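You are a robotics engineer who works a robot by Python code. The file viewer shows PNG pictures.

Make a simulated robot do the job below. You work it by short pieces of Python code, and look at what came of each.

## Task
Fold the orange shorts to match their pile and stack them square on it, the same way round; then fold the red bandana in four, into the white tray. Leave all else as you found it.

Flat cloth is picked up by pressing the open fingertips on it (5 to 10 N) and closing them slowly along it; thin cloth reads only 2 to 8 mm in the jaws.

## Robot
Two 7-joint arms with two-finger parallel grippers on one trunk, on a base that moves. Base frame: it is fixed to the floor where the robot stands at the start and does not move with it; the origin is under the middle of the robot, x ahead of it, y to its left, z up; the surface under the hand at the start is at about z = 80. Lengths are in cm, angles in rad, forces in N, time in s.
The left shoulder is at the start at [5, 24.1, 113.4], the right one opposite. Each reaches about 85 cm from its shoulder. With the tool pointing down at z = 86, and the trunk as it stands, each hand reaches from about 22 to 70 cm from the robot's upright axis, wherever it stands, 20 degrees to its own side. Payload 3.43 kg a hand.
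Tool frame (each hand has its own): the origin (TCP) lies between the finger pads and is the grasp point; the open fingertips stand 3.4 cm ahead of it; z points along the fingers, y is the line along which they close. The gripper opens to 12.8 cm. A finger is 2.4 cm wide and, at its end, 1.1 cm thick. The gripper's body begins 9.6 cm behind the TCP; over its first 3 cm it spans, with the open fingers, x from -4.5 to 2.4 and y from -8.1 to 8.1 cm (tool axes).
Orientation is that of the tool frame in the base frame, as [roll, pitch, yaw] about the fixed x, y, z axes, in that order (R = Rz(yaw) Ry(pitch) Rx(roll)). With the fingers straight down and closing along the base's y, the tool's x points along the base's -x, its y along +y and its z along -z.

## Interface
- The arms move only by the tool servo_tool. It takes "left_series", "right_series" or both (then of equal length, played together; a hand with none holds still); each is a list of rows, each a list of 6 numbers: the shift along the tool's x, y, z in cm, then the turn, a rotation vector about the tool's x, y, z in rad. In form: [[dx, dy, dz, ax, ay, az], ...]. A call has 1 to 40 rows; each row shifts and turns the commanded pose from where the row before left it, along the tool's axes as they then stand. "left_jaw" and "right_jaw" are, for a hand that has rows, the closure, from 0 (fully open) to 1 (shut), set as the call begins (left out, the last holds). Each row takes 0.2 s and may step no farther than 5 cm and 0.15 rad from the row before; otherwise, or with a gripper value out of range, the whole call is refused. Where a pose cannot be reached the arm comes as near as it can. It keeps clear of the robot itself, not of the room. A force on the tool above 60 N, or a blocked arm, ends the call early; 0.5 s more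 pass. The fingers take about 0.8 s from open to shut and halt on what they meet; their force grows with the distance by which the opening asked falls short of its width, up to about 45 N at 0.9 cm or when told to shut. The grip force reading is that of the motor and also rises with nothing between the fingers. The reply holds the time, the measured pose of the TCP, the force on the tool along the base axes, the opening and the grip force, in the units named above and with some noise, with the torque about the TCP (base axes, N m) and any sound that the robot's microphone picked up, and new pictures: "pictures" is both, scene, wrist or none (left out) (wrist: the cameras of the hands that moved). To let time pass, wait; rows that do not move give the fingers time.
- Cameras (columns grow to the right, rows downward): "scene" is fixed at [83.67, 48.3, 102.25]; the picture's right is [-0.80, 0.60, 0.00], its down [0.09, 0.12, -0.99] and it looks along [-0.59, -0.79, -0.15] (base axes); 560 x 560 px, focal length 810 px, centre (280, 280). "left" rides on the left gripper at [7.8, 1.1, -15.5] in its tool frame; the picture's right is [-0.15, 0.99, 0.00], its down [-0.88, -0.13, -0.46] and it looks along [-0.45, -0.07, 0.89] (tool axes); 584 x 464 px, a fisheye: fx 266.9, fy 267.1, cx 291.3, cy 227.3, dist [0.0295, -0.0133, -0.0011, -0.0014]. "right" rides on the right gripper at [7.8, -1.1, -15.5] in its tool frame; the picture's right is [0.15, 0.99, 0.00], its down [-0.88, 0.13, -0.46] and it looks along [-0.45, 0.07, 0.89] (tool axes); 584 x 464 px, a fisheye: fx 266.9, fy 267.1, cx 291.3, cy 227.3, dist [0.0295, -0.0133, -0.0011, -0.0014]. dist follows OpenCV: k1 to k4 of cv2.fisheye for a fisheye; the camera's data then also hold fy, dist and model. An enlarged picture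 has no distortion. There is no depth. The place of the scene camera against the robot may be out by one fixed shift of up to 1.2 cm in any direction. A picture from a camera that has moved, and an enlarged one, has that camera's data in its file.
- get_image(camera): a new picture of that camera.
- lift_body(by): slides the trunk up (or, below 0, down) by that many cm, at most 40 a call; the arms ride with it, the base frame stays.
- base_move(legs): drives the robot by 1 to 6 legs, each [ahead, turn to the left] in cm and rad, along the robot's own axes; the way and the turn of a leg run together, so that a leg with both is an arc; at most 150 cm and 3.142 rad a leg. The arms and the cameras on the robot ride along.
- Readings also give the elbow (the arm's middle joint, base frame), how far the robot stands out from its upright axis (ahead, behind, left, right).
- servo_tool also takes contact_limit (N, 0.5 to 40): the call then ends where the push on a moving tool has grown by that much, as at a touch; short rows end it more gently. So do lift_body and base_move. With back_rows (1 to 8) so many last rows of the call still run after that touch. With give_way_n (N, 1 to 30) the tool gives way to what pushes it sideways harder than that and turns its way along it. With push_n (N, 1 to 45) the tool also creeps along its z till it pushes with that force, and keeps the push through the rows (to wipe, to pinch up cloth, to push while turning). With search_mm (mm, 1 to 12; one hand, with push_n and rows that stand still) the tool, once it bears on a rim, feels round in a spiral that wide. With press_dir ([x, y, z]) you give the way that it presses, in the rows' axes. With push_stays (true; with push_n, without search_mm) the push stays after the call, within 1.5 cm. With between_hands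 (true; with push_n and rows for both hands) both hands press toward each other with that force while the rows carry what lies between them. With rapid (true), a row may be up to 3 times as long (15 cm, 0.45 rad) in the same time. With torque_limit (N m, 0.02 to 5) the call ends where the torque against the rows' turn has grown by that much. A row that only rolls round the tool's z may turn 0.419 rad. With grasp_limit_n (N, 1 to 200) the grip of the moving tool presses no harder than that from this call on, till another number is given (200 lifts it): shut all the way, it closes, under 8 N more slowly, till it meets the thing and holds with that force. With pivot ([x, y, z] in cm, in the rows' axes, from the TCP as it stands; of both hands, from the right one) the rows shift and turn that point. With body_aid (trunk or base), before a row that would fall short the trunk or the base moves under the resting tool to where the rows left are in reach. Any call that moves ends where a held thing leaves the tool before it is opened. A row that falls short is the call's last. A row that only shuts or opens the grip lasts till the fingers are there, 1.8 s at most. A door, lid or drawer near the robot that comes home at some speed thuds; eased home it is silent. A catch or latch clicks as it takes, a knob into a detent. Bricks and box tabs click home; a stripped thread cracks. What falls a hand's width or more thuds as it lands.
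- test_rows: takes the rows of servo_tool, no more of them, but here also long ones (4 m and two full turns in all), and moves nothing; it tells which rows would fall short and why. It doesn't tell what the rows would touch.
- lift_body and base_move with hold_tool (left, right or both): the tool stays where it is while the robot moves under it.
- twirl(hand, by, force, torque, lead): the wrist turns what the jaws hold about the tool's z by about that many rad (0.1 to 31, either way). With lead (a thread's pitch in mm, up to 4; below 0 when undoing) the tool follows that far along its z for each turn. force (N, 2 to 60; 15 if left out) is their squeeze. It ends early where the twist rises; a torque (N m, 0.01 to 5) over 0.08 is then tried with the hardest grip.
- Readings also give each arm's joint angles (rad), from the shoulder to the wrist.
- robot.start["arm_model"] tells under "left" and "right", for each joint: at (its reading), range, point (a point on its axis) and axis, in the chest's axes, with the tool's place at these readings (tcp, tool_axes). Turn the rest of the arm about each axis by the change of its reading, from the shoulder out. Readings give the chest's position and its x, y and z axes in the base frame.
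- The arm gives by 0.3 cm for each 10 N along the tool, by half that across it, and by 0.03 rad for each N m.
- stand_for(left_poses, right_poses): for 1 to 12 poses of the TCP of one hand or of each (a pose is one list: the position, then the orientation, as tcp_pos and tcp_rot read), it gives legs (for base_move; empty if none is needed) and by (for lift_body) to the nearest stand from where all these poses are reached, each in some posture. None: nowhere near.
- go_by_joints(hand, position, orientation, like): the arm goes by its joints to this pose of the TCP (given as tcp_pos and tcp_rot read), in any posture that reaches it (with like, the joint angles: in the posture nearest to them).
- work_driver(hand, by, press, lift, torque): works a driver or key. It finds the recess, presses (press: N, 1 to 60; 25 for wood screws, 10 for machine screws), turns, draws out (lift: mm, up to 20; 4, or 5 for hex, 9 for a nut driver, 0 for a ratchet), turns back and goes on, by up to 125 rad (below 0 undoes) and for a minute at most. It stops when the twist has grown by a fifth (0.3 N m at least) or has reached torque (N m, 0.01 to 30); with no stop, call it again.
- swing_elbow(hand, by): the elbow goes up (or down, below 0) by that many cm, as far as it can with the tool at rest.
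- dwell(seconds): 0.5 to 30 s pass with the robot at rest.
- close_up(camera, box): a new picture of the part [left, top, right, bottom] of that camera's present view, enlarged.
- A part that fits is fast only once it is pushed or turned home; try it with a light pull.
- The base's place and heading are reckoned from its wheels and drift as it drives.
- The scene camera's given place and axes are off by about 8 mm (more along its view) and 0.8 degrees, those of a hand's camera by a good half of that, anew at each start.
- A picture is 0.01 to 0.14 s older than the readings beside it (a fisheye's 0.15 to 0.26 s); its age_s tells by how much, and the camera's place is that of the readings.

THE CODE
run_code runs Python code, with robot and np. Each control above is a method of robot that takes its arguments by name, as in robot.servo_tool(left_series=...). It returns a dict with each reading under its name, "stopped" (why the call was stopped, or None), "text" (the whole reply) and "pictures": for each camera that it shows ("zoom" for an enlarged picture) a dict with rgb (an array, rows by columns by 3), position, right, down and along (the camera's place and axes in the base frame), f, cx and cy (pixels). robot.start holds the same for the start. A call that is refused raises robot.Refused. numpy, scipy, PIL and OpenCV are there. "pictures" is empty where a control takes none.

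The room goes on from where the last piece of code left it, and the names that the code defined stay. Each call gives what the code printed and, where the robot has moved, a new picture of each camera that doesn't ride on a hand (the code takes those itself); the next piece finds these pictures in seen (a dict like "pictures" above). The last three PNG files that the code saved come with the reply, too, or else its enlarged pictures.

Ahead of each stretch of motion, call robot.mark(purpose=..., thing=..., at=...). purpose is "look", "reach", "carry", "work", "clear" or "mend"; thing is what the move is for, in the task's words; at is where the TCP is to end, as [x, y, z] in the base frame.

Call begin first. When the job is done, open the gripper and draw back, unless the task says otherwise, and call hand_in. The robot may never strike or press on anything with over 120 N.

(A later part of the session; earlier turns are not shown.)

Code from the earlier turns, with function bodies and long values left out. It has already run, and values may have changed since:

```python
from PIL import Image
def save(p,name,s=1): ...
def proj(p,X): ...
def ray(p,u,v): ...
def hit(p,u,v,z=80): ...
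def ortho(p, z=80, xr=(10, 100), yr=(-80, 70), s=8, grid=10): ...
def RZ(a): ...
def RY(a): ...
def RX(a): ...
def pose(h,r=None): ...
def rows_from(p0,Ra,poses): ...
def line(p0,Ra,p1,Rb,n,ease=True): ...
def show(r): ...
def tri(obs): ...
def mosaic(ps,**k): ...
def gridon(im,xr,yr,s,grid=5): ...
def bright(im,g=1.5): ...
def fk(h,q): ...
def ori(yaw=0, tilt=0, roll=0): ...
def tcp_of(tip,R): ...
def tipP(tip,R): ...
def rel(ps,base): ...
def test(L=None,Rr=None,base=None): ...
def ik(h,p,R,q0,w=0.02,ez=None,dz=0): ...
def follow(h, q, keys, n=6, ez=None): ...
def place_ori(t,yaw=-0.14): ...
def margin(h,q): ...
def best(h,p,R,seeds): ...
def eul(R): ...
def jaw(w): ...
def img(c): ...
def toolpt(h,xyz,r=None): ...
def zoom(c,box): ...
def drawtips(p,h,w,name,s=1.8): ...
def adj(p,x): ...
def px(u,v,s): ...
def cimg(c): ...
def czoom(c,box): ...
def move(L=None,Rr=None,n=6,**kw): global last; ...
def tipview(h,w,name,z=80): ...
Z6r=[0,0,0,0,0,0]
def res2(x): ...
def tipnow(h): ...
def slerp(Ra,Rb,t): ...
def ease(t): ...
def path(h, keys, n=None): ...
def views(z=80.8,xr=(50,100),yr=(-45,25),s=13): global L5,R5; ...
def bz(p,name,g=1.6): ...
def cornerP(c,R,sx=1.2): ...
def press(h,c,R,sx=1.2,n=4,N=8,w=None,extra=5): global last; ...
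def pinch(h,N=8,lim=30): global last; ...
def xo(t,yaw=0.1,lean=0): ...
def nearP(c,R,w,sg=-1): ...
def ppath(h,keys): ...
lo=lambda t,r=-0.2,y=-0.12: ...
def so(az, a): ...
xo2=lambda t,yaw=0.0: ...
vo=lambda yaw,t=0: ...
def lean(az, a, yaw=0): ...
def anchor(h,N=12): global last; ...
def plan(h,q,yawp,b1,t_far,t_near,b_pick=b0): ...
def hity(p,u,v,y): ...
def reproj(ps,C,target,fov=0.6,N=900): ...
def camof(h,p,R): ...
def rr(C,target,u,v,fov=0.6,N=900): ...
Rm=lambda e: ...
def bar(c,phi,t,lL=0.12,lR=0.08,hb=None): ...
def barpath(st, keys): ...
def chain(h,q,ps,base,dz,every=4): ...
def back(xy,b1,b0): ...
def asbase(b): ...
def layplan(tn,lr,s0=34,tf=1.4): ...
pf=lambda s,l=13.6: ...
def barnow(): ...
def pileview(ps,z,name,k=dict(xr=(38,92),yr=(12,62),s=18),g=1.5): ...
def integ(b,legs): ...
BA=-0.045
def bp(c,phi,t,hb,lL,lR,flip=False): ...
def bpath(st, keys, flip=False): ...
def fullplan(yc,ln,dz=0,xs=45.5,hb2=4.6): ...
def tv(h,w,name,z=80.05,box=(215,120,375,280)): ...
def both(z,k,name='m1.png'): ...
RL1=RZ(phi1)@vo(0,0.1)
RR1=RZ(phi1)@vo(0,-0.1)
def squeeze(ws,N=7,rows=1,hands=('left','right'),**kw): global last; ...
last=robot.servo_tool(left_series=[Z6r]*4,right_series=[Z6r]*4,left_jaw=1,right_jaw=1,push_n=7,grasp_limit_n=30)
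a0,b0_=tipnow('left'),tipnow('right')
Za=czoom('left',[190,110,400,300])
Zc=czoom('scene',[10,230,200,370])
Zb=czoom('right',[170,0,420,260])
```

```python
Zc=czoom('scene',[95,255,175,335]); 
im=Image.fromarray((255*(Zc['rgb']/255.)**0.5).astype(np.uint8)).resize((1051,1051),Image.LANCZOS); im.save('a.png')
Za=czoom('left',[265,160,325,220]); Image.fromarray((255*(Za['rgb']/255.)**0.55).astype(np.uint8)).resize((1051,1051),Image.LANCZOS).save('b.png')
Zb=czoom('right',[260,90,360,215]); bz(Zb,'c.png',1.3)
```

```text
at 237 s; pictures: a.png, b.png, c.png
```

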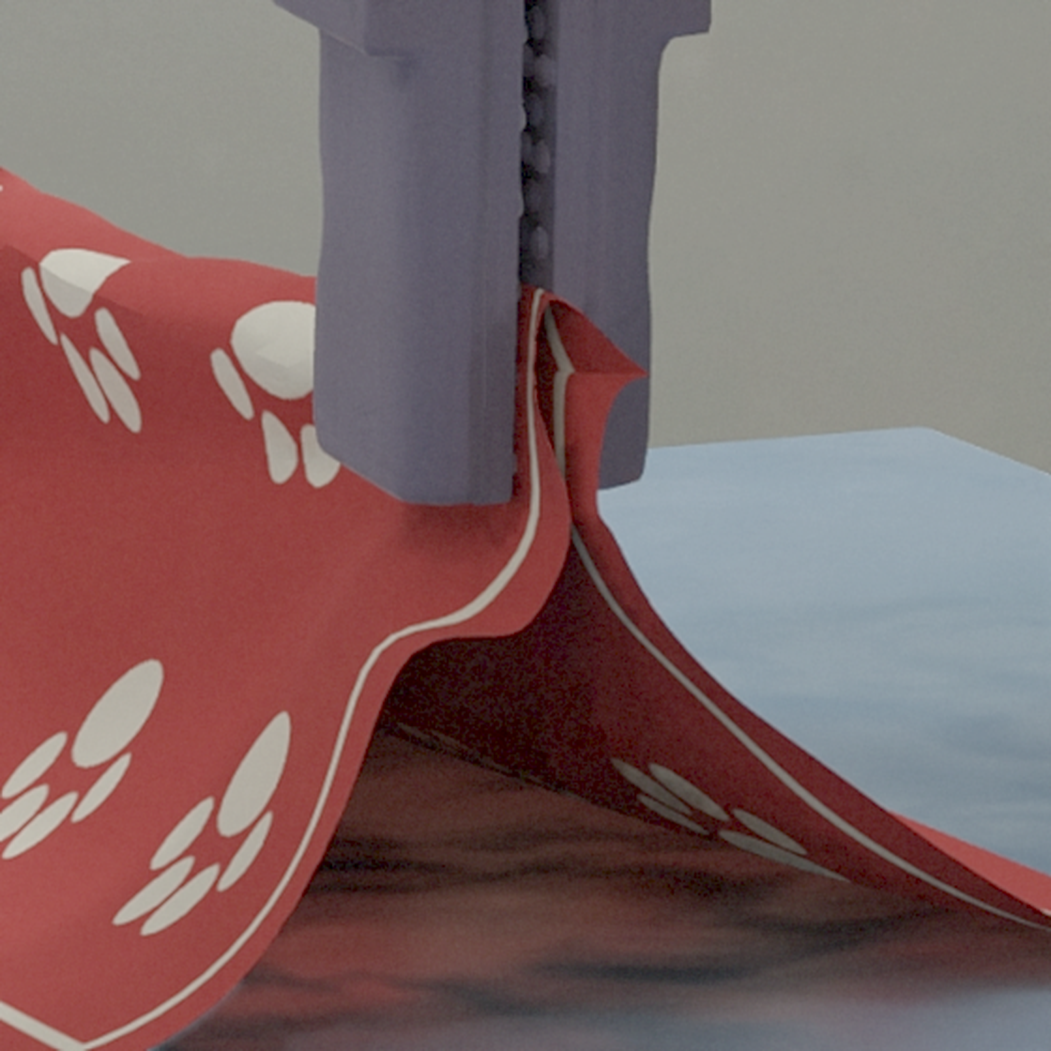

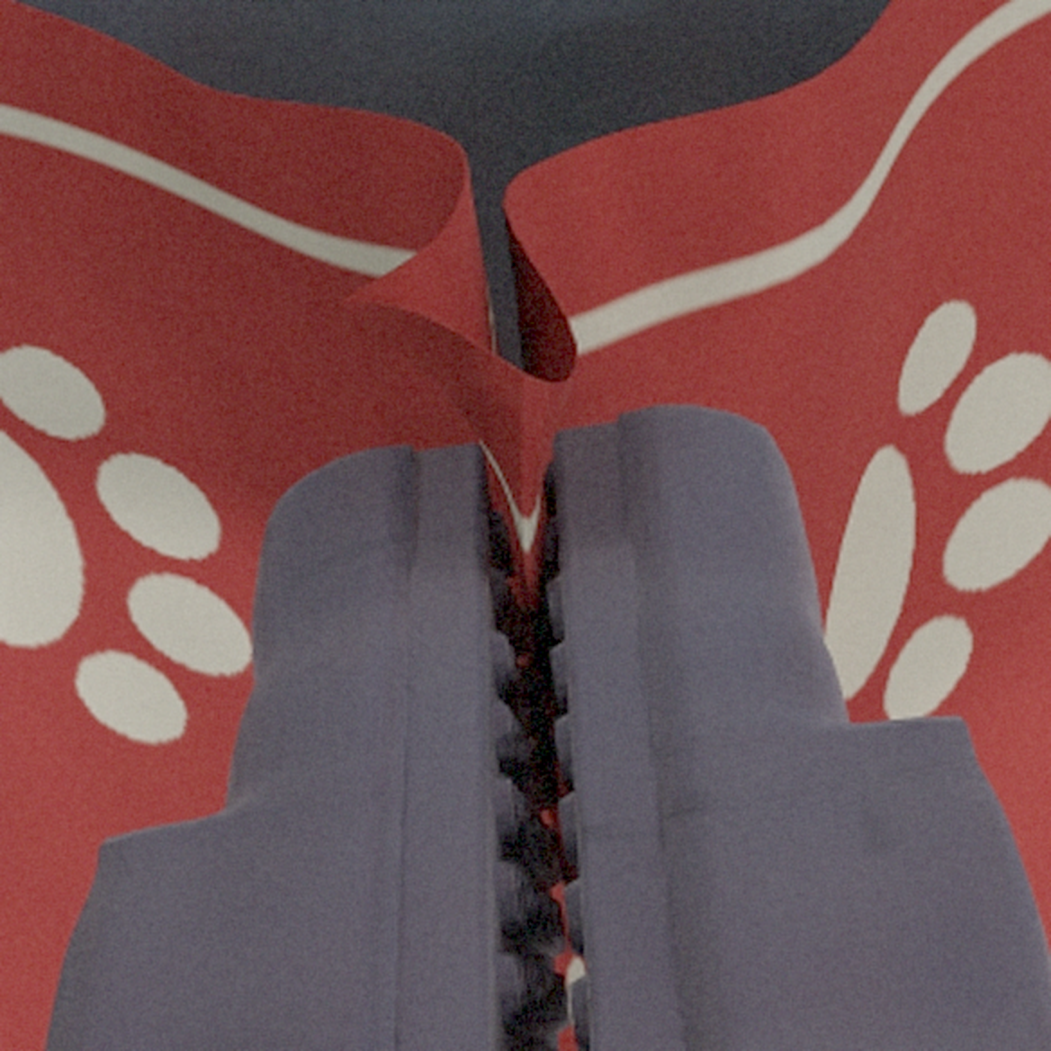

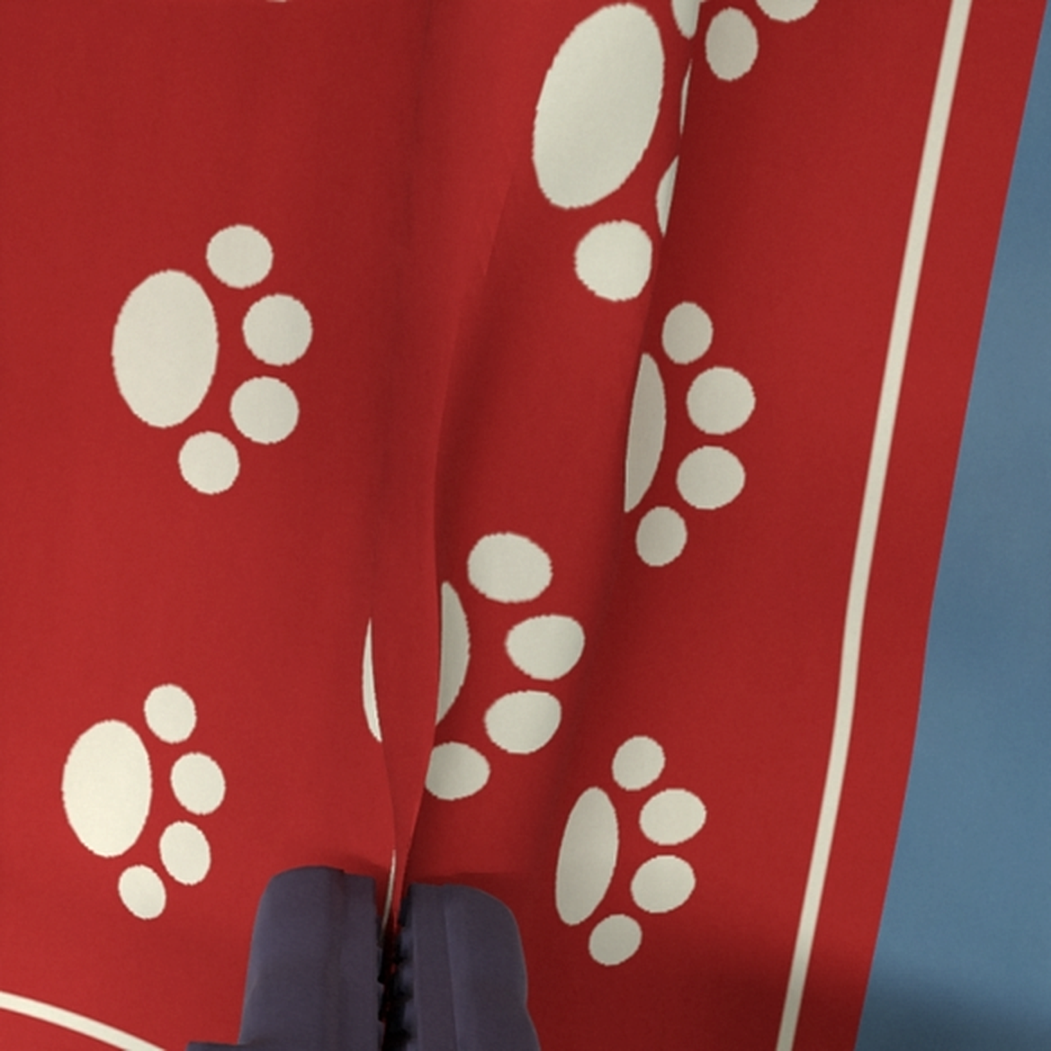

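```python
c_,ph=barnow(); HB=np.linalg.norm((tipnow('left')-tipnow('right'))[:2])/2; print(c_,ph,HB)
st=(*c_,ph+0.012,0,HB,0.1,-0.1)
m1=(40,-53.5,91.5,ph+0.012,0.15,HB,0.1,-0.1); m2=(54.0,-50,91.8,ph+0.012,0.95,HB,0.1,-0.1)
LB,RB=bpath(st,[(m1,4),(m2,8)])
t=test(LB,RB);print(t[:300])
if t.startswith('every'):
    robot.mark(purpose='carry',thing='red bandana',at=list(map(float,RB[-1][0])))
    move(LB,RB)
    R5=cimg('right');L5=cimg('left')
    Za=czoom('left',[170,130,370,300]); bz(Za,'b.png',1.6)
    Zb=czoom('right',[170,0,400,260]); bz(Zb,'c.png',1.5)
    Zc=czoom('scene',[0,170,160,370]); bz(Zc,'a.png',1.5)
```

```text
[ 38.34082527 -54.05814483  84.88716946] -1.6411339385877444 10.795523693437934
right hand would fall short: row 12 (row 12: joint 5 at its end (1 is at the shoulder); short by 1.2 cm and 0.07 rad; another posture of the arm reaches the last pose; with body_aid the robot looks for a place from which the rows are in reach)
at 237 s; pictures: scene
```

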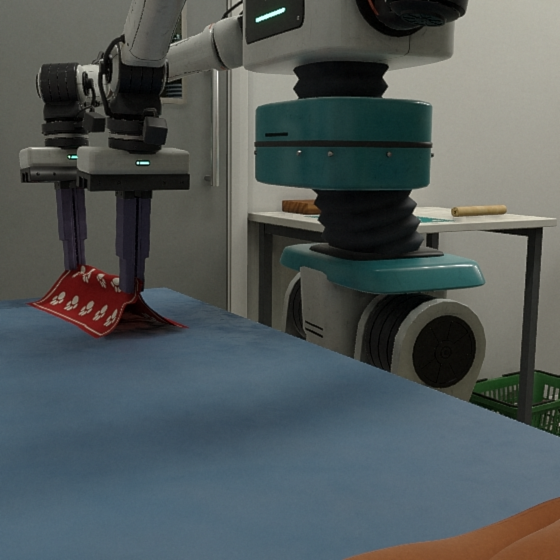

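```python
print(last['right_joint angles'],last['left_joint angles'])
for tt,te in [(0.85,0.7),(0.8,0.6),(0.7,0.6)]:
    m2=(54.5,-50,91.0,ph+0.012,tt,HB,0.1,-0.1)
    LB,RB=bpath(st,[(m1,4),(m2,7),((53,-50,88,ph+0.012,tt,HB,0.1,-0.1),2),((47.5,-49.7,86,ph+0.012,tt,HB,0.1,-0.1),3),((41.5,-49.4,81.6,ph+0.012,te,HB,0.1,-0.1),4)])
    print(tt,te,test(LB,RB)[:250])
```

```text
[1.227, 0.785, -1.515, 1.963, -1.808, 1.407, -0.581] [1.765, 0.403, -2.15, 2.023, 1.491, -0.946, 0.206]
0.85 0.7 right hand would fall short: row 13, 14, 15, 16 (row 13: joint 5 at its end (1 is at the shoulder); short by 1.3 cm and 0.0 rad; another posture of the arm reaches the last pose; with body_aid the robot looks for a place from which the rows are in re
0.8 0.6 right hand would fall short: row 15, 16 (row 15: joint 5 at its end (1 is at the shoulder); short by 1.3 cm and 0.0 rad; another posture of the arm reaches the last pose; with body_aid the robot looks for a place from which the rows are in reach)
0.7 0.6 every row is in reach
at 237 s; pictures: scene
```

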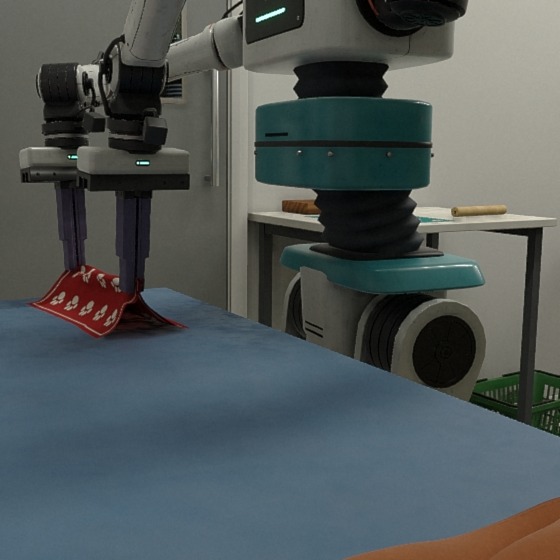

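```python
m2=(54.0,-50,91.0,ph+0.012,0.7,HB,0.1,-0.1)
LB,RB=bpath(st,[(m1,4),(m2,7)])
robot.mark(purpose='carry',thing='red bandana',at=list(map(float,RB[-1][0])))
move(LB,RB)
R5=cimg('right');L5=cimg('left')
Za=czoom('left',[170,130,370,300]); bz(Za,'b.png',1.6)
Zb=czoom('right',[170,0,400,260]); bz(Zb,'c.png',1.5)
Zc=czoom('scene',[0,190,140,370]); bz(Zc,'a.png',1.5)
```

```text
t 240.1 stopped None
left [52.46, -38.86, 93.51] [2.442, 0.077, 1.445] F [-0.2, 0.4, 1.8] w 0.2 g 27.1 el [42.4, -10.5, 127.4]
right [51.19, -61.03, 93.57] [2.437, -0.075, 1.574] F [0.0, -1.5, 1.1] w 0.2 g 27.3 el [21.2, -88.6, 113.7]
chest [2.56, -41.23, 122.57] base [2.6, -41.41, -0.228]
at 241 s; pictures: scene, b.png, c.png, a.png
```

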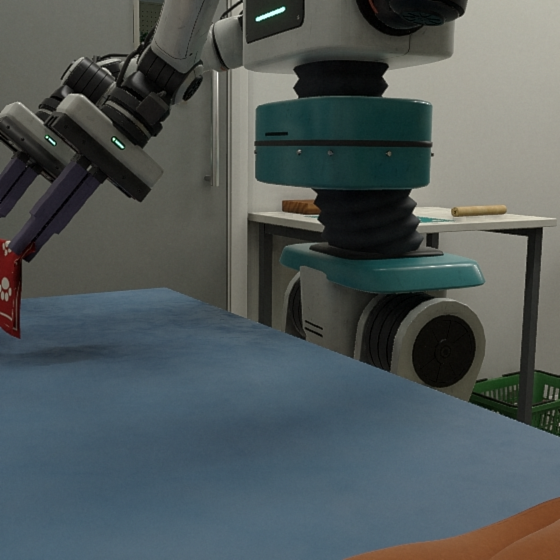

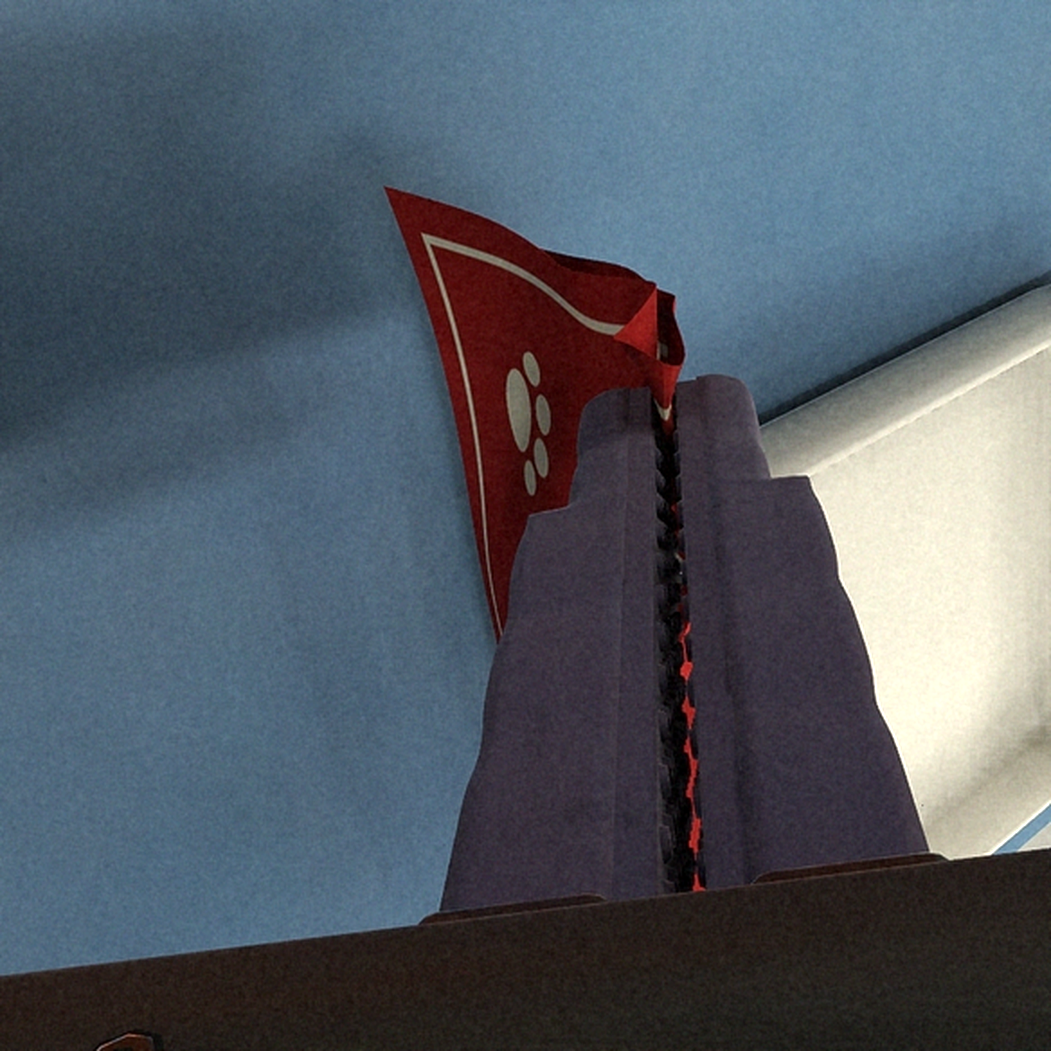

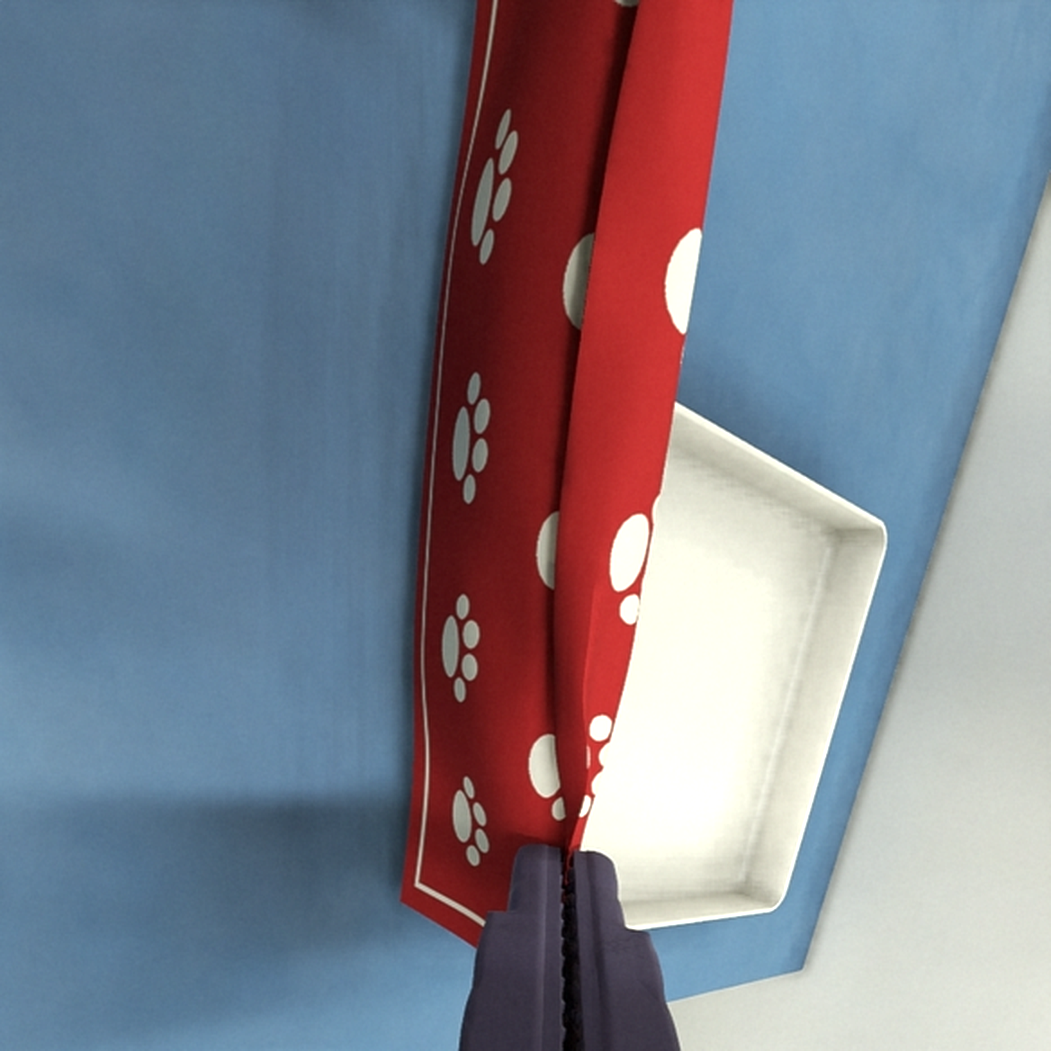

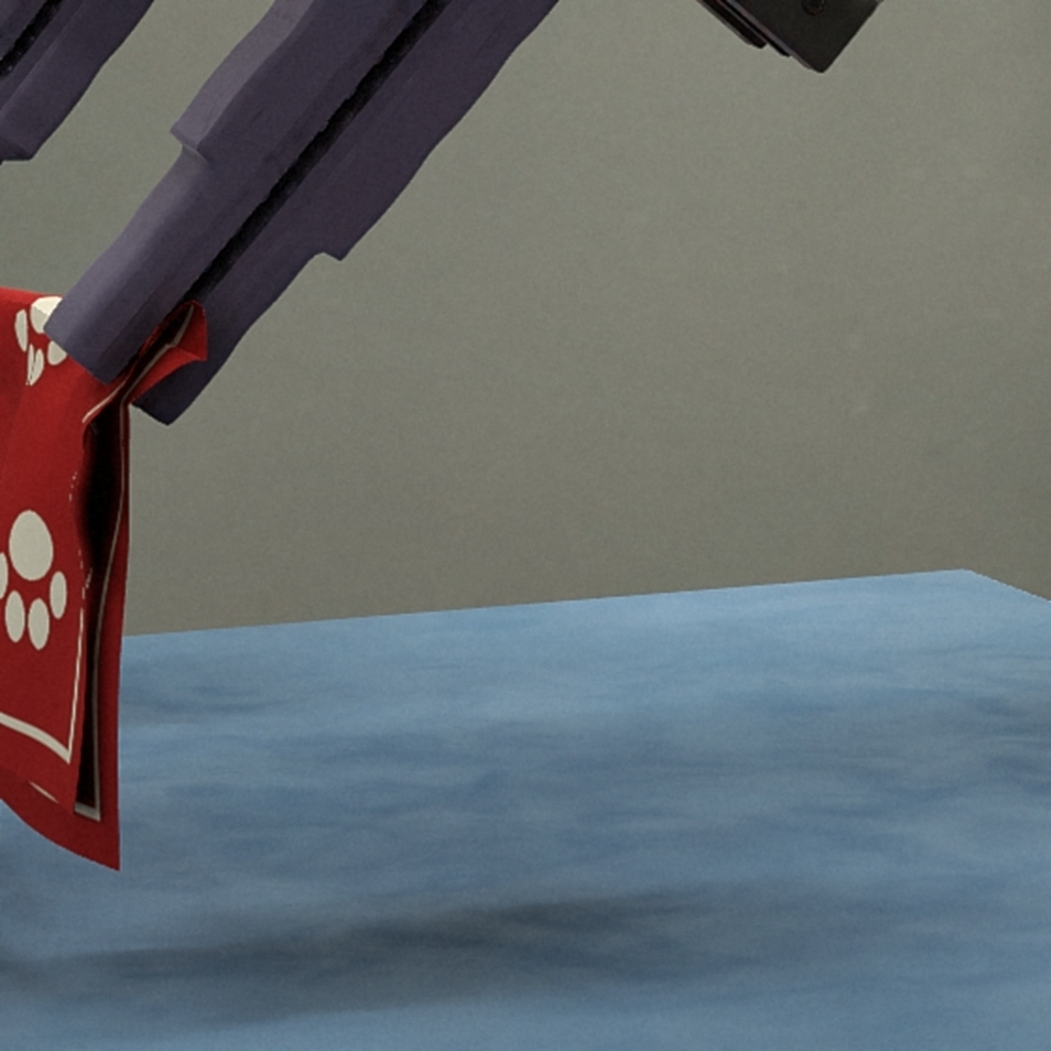

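```python
e_=(HB,0.1,-0.1); p_=ph+0.012
m3=(42.0,-49.3,81.5,p_,0.66,*e_)
LB,RB=bpath(m2,[((52.6,-49.9,88.2,p_,0.7,*e_),3),((47.8,-49.6,86.2,p_,0.7,*e_),4),(m3,5)])
t=test(LB,RB);print(t[:300])
if t.startswith('every'):
    robot.mark(purpose='work',thing='red bandana',at=list(map(float,RB[-1][0])))
    move(LB,RB)
    R5=cimg('right');L5=cimg('left')
    Za=czoom('left',[220,110,420,300]); bz(Za,'b.png',1.6)
    Zb=czoom('right',[200,0,450,260]); bz(Zb,'c.png',1.5)
    Zc=czoom('scene',[0,250,160,380]); bz(Zc,'a.png',1.5)
```

```text
right hand would fall short: row 11, 12 (row 11: joint 5 at its end (1 is at the shoulder); short by 0.7 cm and 0.0 rad; another posture of the arm reaches the last pose; with body_aid the robot looks for a place from which the rows are in reach)
at 241 s; pictures: scene
```

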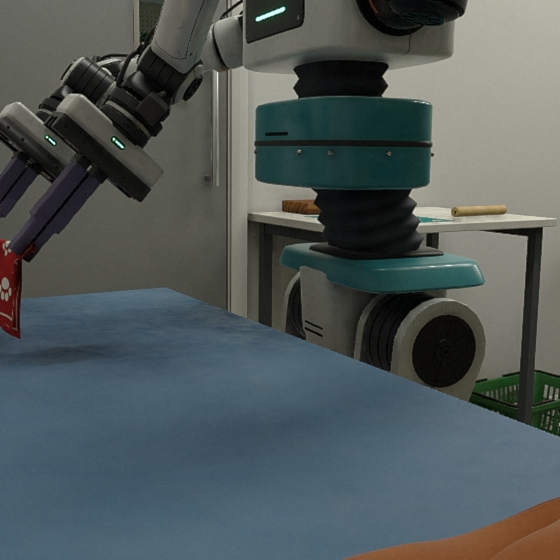

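```python
m3=(42.0,-49.3,81.5,p_,0.58,*e_)
LB,RB=bpath(m2,[((52.6,-49.9,88.2,p_,0.7,*e_),3),((47.8,-49.6,86.2,p_,0.66,*e_),4),(m3,5)])
t=test(LB,RB);print(t[:300])
if t.startswith('every'):
    robot.mark(purpose='work',thing='red bandana',at=list(map(float,RB[-1][0])))
    move(LB,RB)
    R5=cimg('right');L5=cimg('left')
    Za=czoom('left',[220,110,420,300]); bz(Za,'b.png',1.6)
    Zb=czoom('right',[200,0,450,260]); bz(Zb,'c.png',1.5)
    Zc=czoom('scene',[0,250,160,380]); bz(Zc,'a.png',1.5)
```

```text
every row is in reach
t 243.5 stopped None
left [40.81, -38.01, 84.28] [2.559, 0.082, 1.459] F [2.2, 0.4, 1.7] w 0.2 g 27.6 el [43.0, -13.0, 118.0]
right [39.4, -60.37, 84.32] [2.559, -0.08, 1.571] F [0.3, 0.0, 1.9] w 0.2 g 27.3 el [16.4, -89.8, 109.2]
chest [2.57, -41.22, 122.73] base [2.6, -41.41, -0.228]
at 244 s; pictures: scene, b.png, c.png, a.png
```

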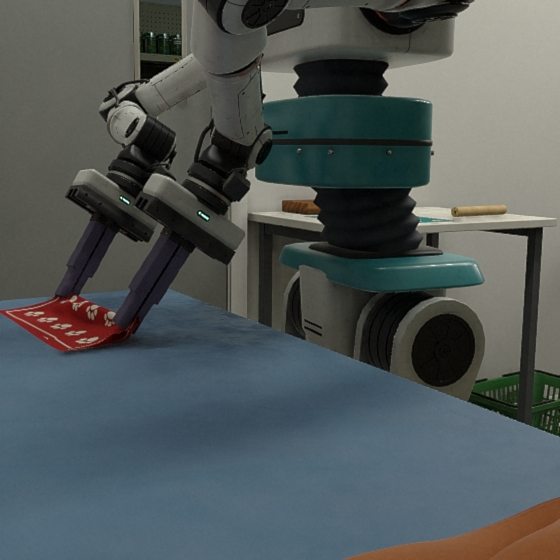

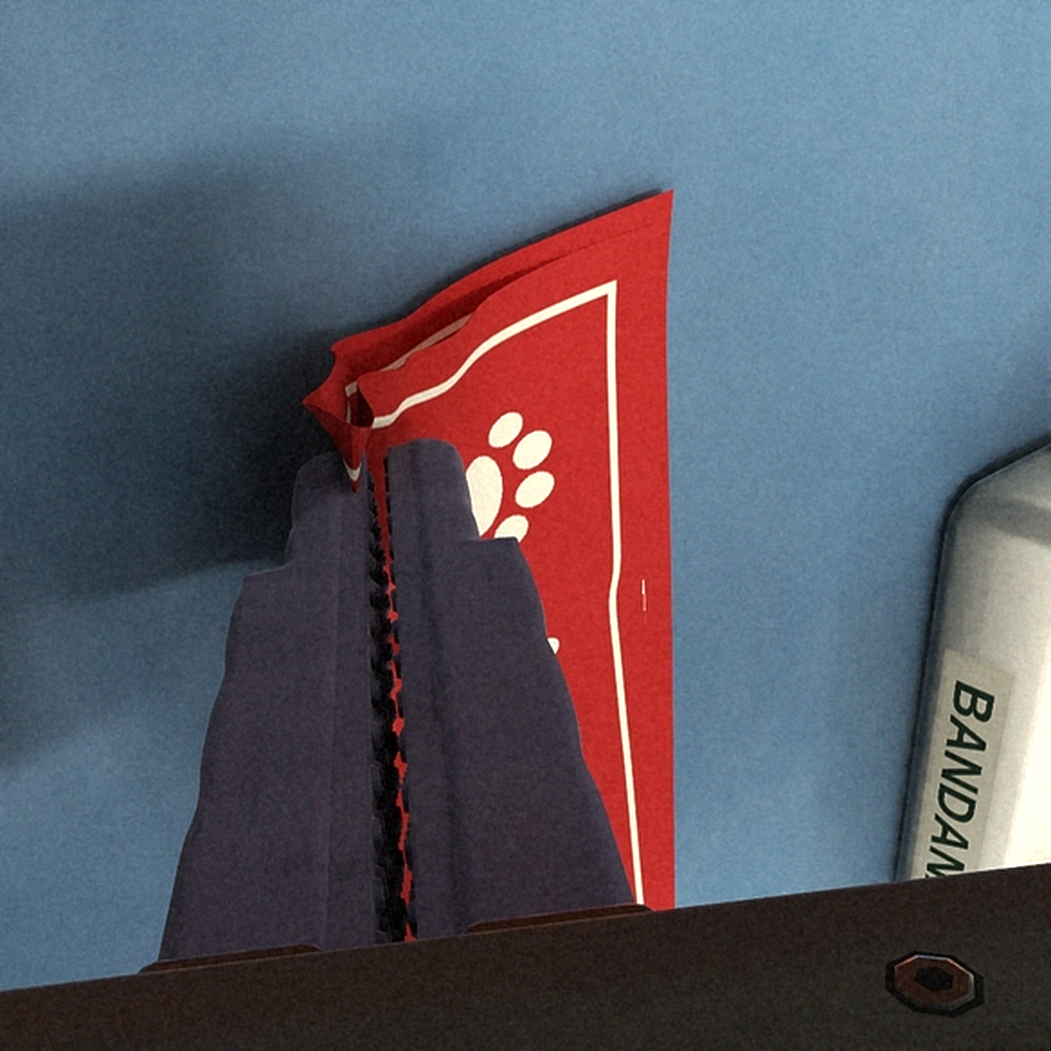

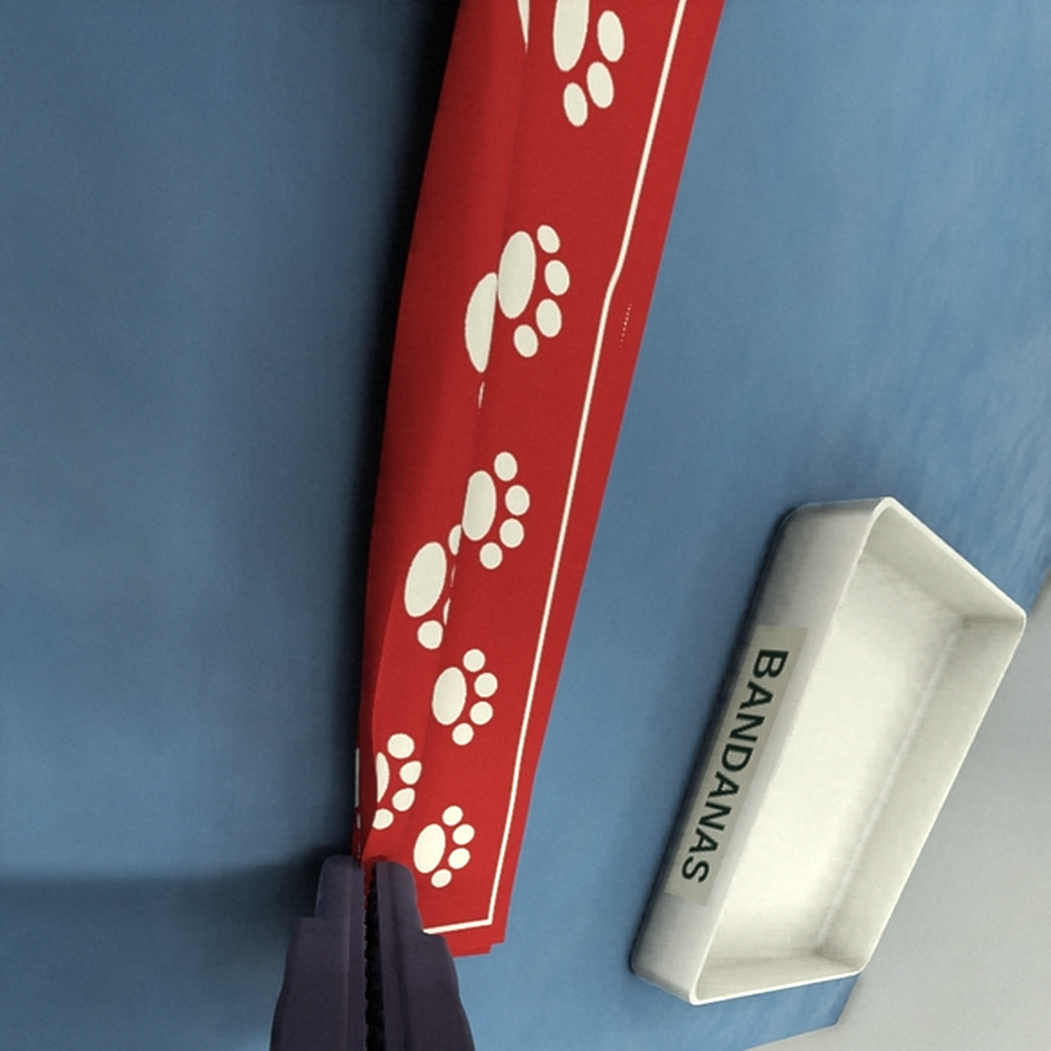

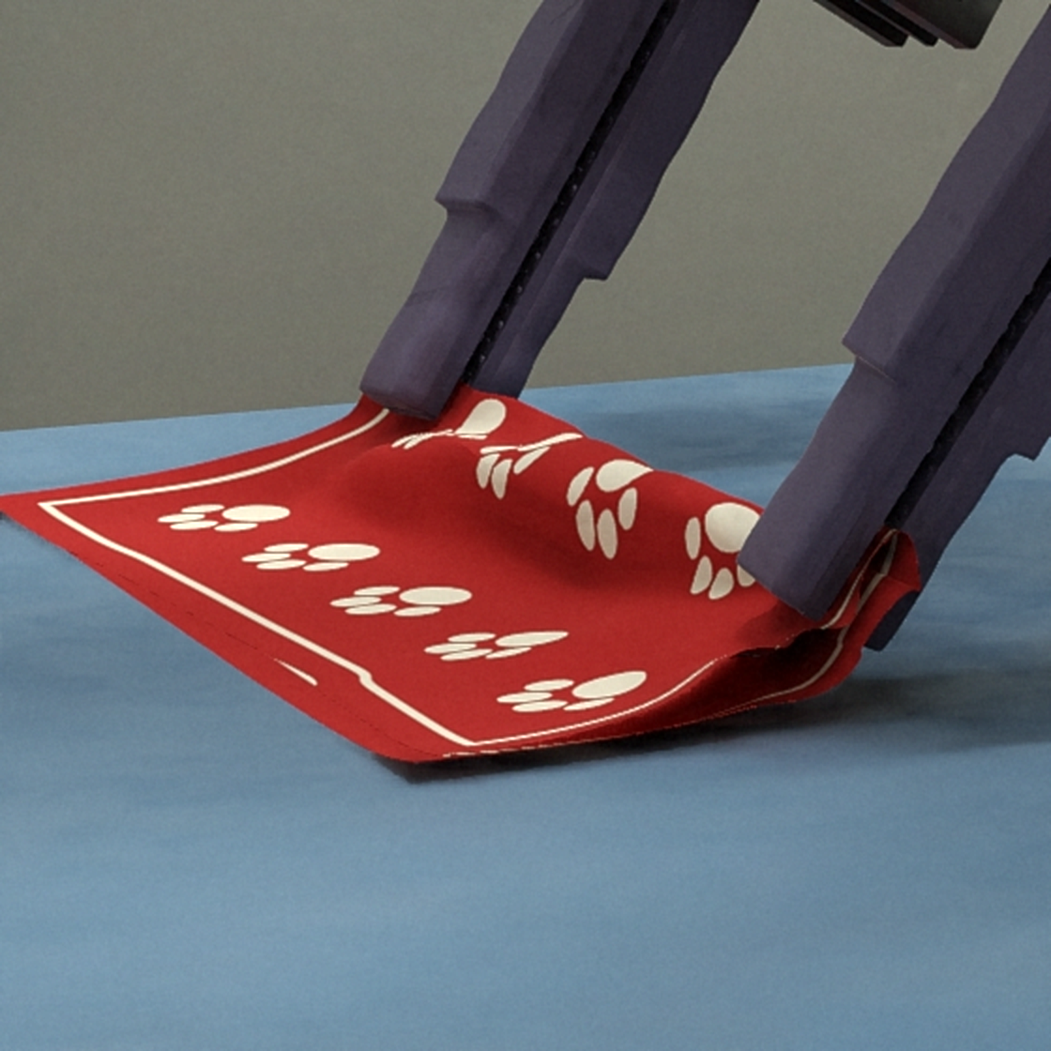

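```python
LB,RB=bpath(m3,[((41.9,-49.3,81.8,p_,0.58,*e_),4),((39.6,-49.2,84.6,p_,0.5,*e_),4),((42,-49.3,88,p_,0.15,*e_),4)])
t=test(LB,RB);print(t[:300])
if t.startswith('every'):
    robot.mark(purpose='clear',thing='red bandana',at=list(map(float,RB[-1][0])))
    move(LB,RB,left_jaw=jaw(2.4),right_jaw=jaw(2.4))
    R5=cimg('right');L5=cimg('left')
    Zb=czoom('right',[190,0,430,260]); bz(Zb,'c.png',1.3)
    Zc=czoom('scene',[0,270,160,380]); bz(Zc,'a.png',1.5)
    both(80.2,dict(xr=(28,60),yr=(-67,-32),s=15))
```

```text
every row is in reach
t 246.4 stopped None
left [42.21, -38.24, 91.39] [2.993, 0.098, 1.497] F [-0.7, 1.0, 0.2] w 2.4 g 0.0 el [41.8, -7.8, 125.5]
right [40.87, -60.45, 91.43] [2.995, -0.105, 1.529] F [0.3, 0.5, 0.2] w 2.38 g 0.0 el [21.8, -88.5, 114.8]
chest [2.55, -41.24, 122.52] base [2.6, -41.41, -0.228]
at 246 s; pictures: scene, c.png, a.png, m1.png
```

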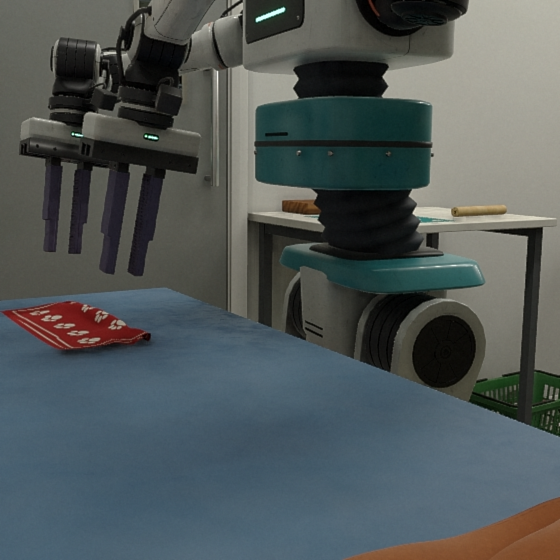

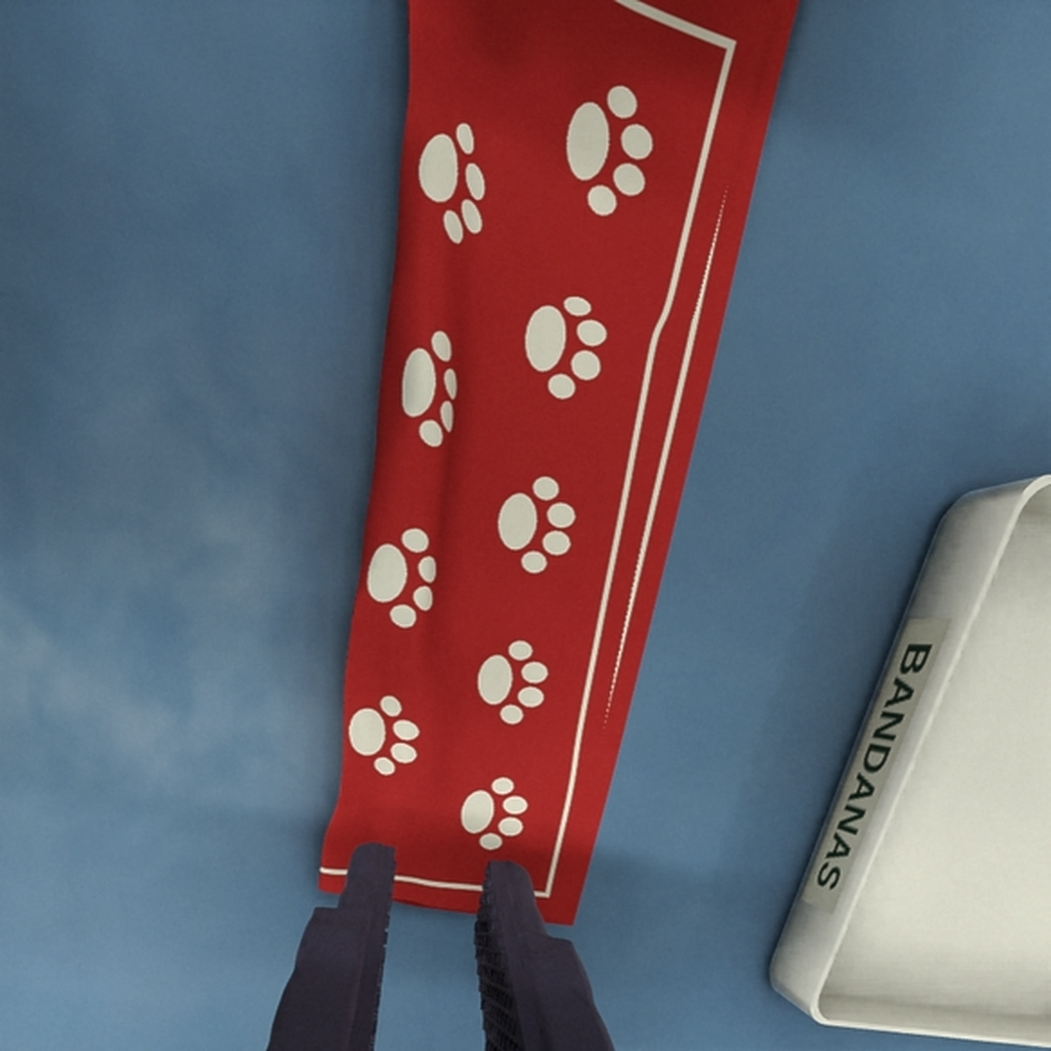

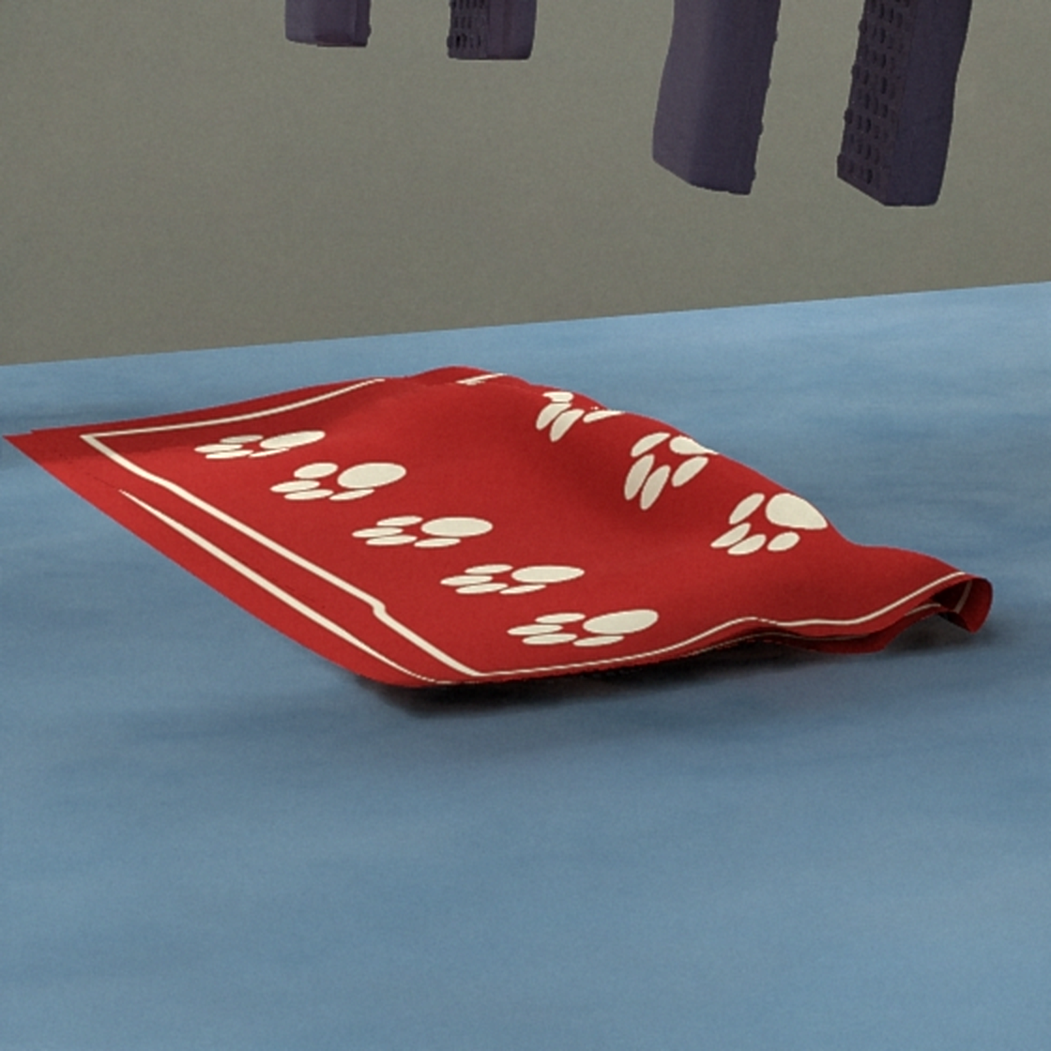

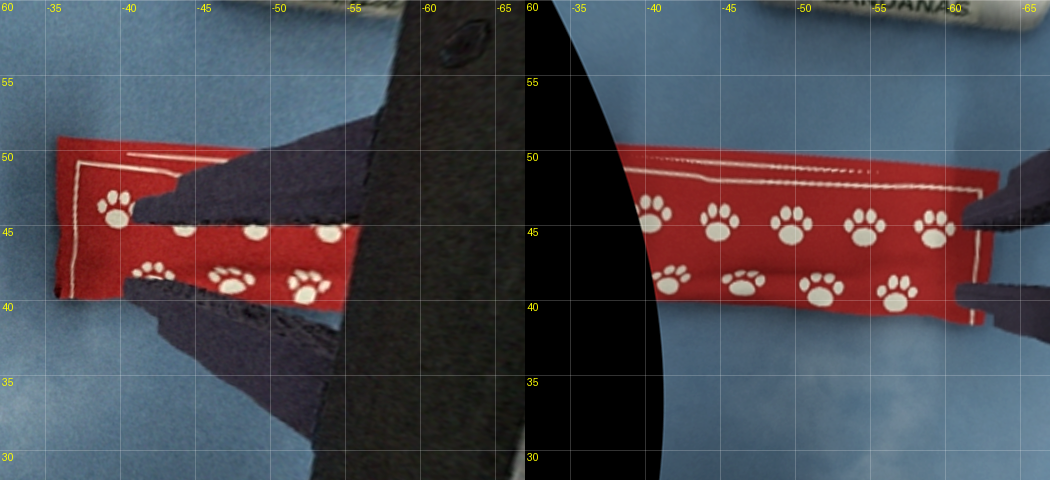

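```python
def sm(c,t,hb,ln=0.0): return (*c,p_,t,hb,ln,-ln)
s0=sm((45.7,-49.65,80.8),-0.04,7.25)
LB,RB=bpath((42,-49.3,88,p_,0.15,*e_),[(sm((45.7,-49.65,84),-0.04,7.25),4),(s0,3),(sm((45.7,-49.65,80.15),-0.04,7.25),1),(sm((48.2,-49.8,80.25),-0.02,7.25),1),(sm((48.2,-49.8,86),0,7.25),1)])
for xs,hb2,ln in [(50,3.7,0.3),(50,3.7,0.36),(48.5,3.7,0.33)]:
    e=(hb2,ln+.06,-ln+.06); yc=-49.8
    g2=(xs,yc,86,BA,0,*e); l2,r2=bp(g2[:3],*g2[3:],flip=True)
    L2_=line(*LB[-1],*l2,4,False); R2_=line(*RB[-1],*r2,4,False)
    L3_,R3_=bpath(g2,[((xs,yc,80.2,BA,0,*e),1),((xs,yc,94,BA,0,*e),1),((62,-54,96,-0.9,0.5,*e),3),((81,-59.2,93,-1.667,1.1,*e),3),((75,-58.6,90,-1.667,1.0,*e),1),((65,-57.6,82.5,-1.667,0.8,*e),2)],flip=True)
    print(xs,hb2,ln,test(LB+L2_+L3_,RB+R2_+R3_)[:500],'\n')
```

```text
50 3.7 0.3 right hand would fall short: row 14, 15, 16 (row 14: the arm would meet the robot's body; short by 0.3 cm and 0.052 rad; another posture of the arm reaches the last pose; with body_aid the robot looks for a place from which the rows are in reach) 

50 3.7 0.36 right hand would fall short: row 14, 15, 16, 17, 18 (row 14: the arm would meet the robot's body; short by 1.5 cm and 0.244 rad; another posture of the arm reaches the last pose; with body_aid the robot looks for a place from which the rows are in reach) 

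48.5 3.7 0.33 right hand would fall short: row 15 (row 15: the arm would meet the robot's body; short by 4.2 cm and 0.0 rad; another posture of the arm reaches the last pose; with body_aid the robot looks for a place from which the rows are in reach)
at 246 s; pictures: scene
```

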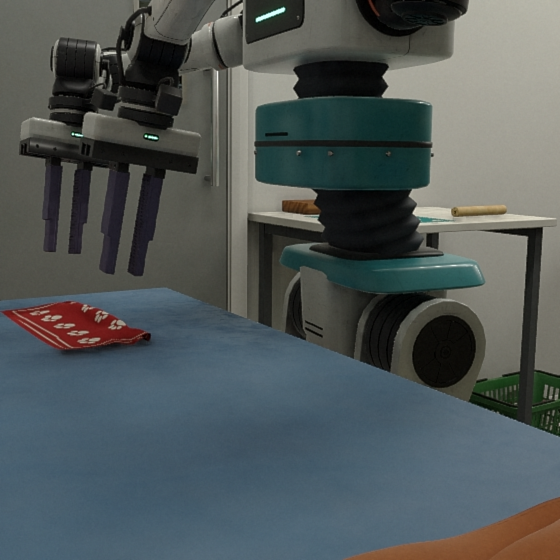

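```python
LB,RB=bpath((42,-49.3,88,p_,0.15,*e_),[(sm((45.7,-49.65,84),-0.04,7.25),4),(s0,3)])
robot.mark(purpose='mend',thing='red bandana',at=list(map(float,RB[-1][0])))
move(LB,RB,left_jaw=jaw(1.5),right_jaw=jaw(1.5))
last=robot.servo_tool(left_series=[[0,0,0.25,0,0,0]]+[Z6r]*4,right_series=[[0,0,0.25,0,0,0]]+[Z6r]*4,push_n=6); show(last)
print(tipnow('left'),tipnow('right'),[ (toolpt(h,[0,1.3,3.4])[2].round(2),toolpt(h,[0,-1.3,3.4])[2].round(2)) for h in ('left','right')])
R5=cimg('right');L5=cimg('left')
Zc=czoom('scene',[0,270,160,380]); bz(Zc,'a.png',1.5)
both(80.2,dict(xr=(28,60),yr=(-67,-32),s=15))
```

```text
t 248.2 stopped None
left [46.18, -42.41, 84.21] [-3.101, 0.004, 1.515] F [0.4, -0.1, 2.1] w 1.51 g 0.1 el [43.71, -15.5, 120.9]
right [45.46, -56.88, 84.15] [-3.103, 0.002, 1.513] F [0.8, 0.0, 1.3] w 1.45 g 0.0 el [27.6, -80.0, 112.0]
chest [2.56, -41.23, 122.36] base [2.6, -41.41, -0.228]
t 249.5 stopped None
left [46.16, -42.39, 83.6] [-3.101, 0.004, 1.515] F [0.3, -0.4, 2.0] w 1.51 g 0.1 el [43.71, -15.6, 120.5]
right [45.43, -56.91, 83.53] [-3.105, 0.002, 1.513] F [1.5, -0.3, 3.3] w 1.45 g 0.2 el [27.5, -79.9, 111.8]
chest [2.55, -41.22, 122.36] base [2.6, -41.41, -0.228]
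[ 46.02147979 -42.39587299  80.20282799] [ 45.3054279  -56.90959897  80.13228288] [(np.float64(80.15), np.float64(80.26)), (np.float64(80.08), np.float64(80.18))]
at 250 s; pictures: scene, a.png, m1.png
```

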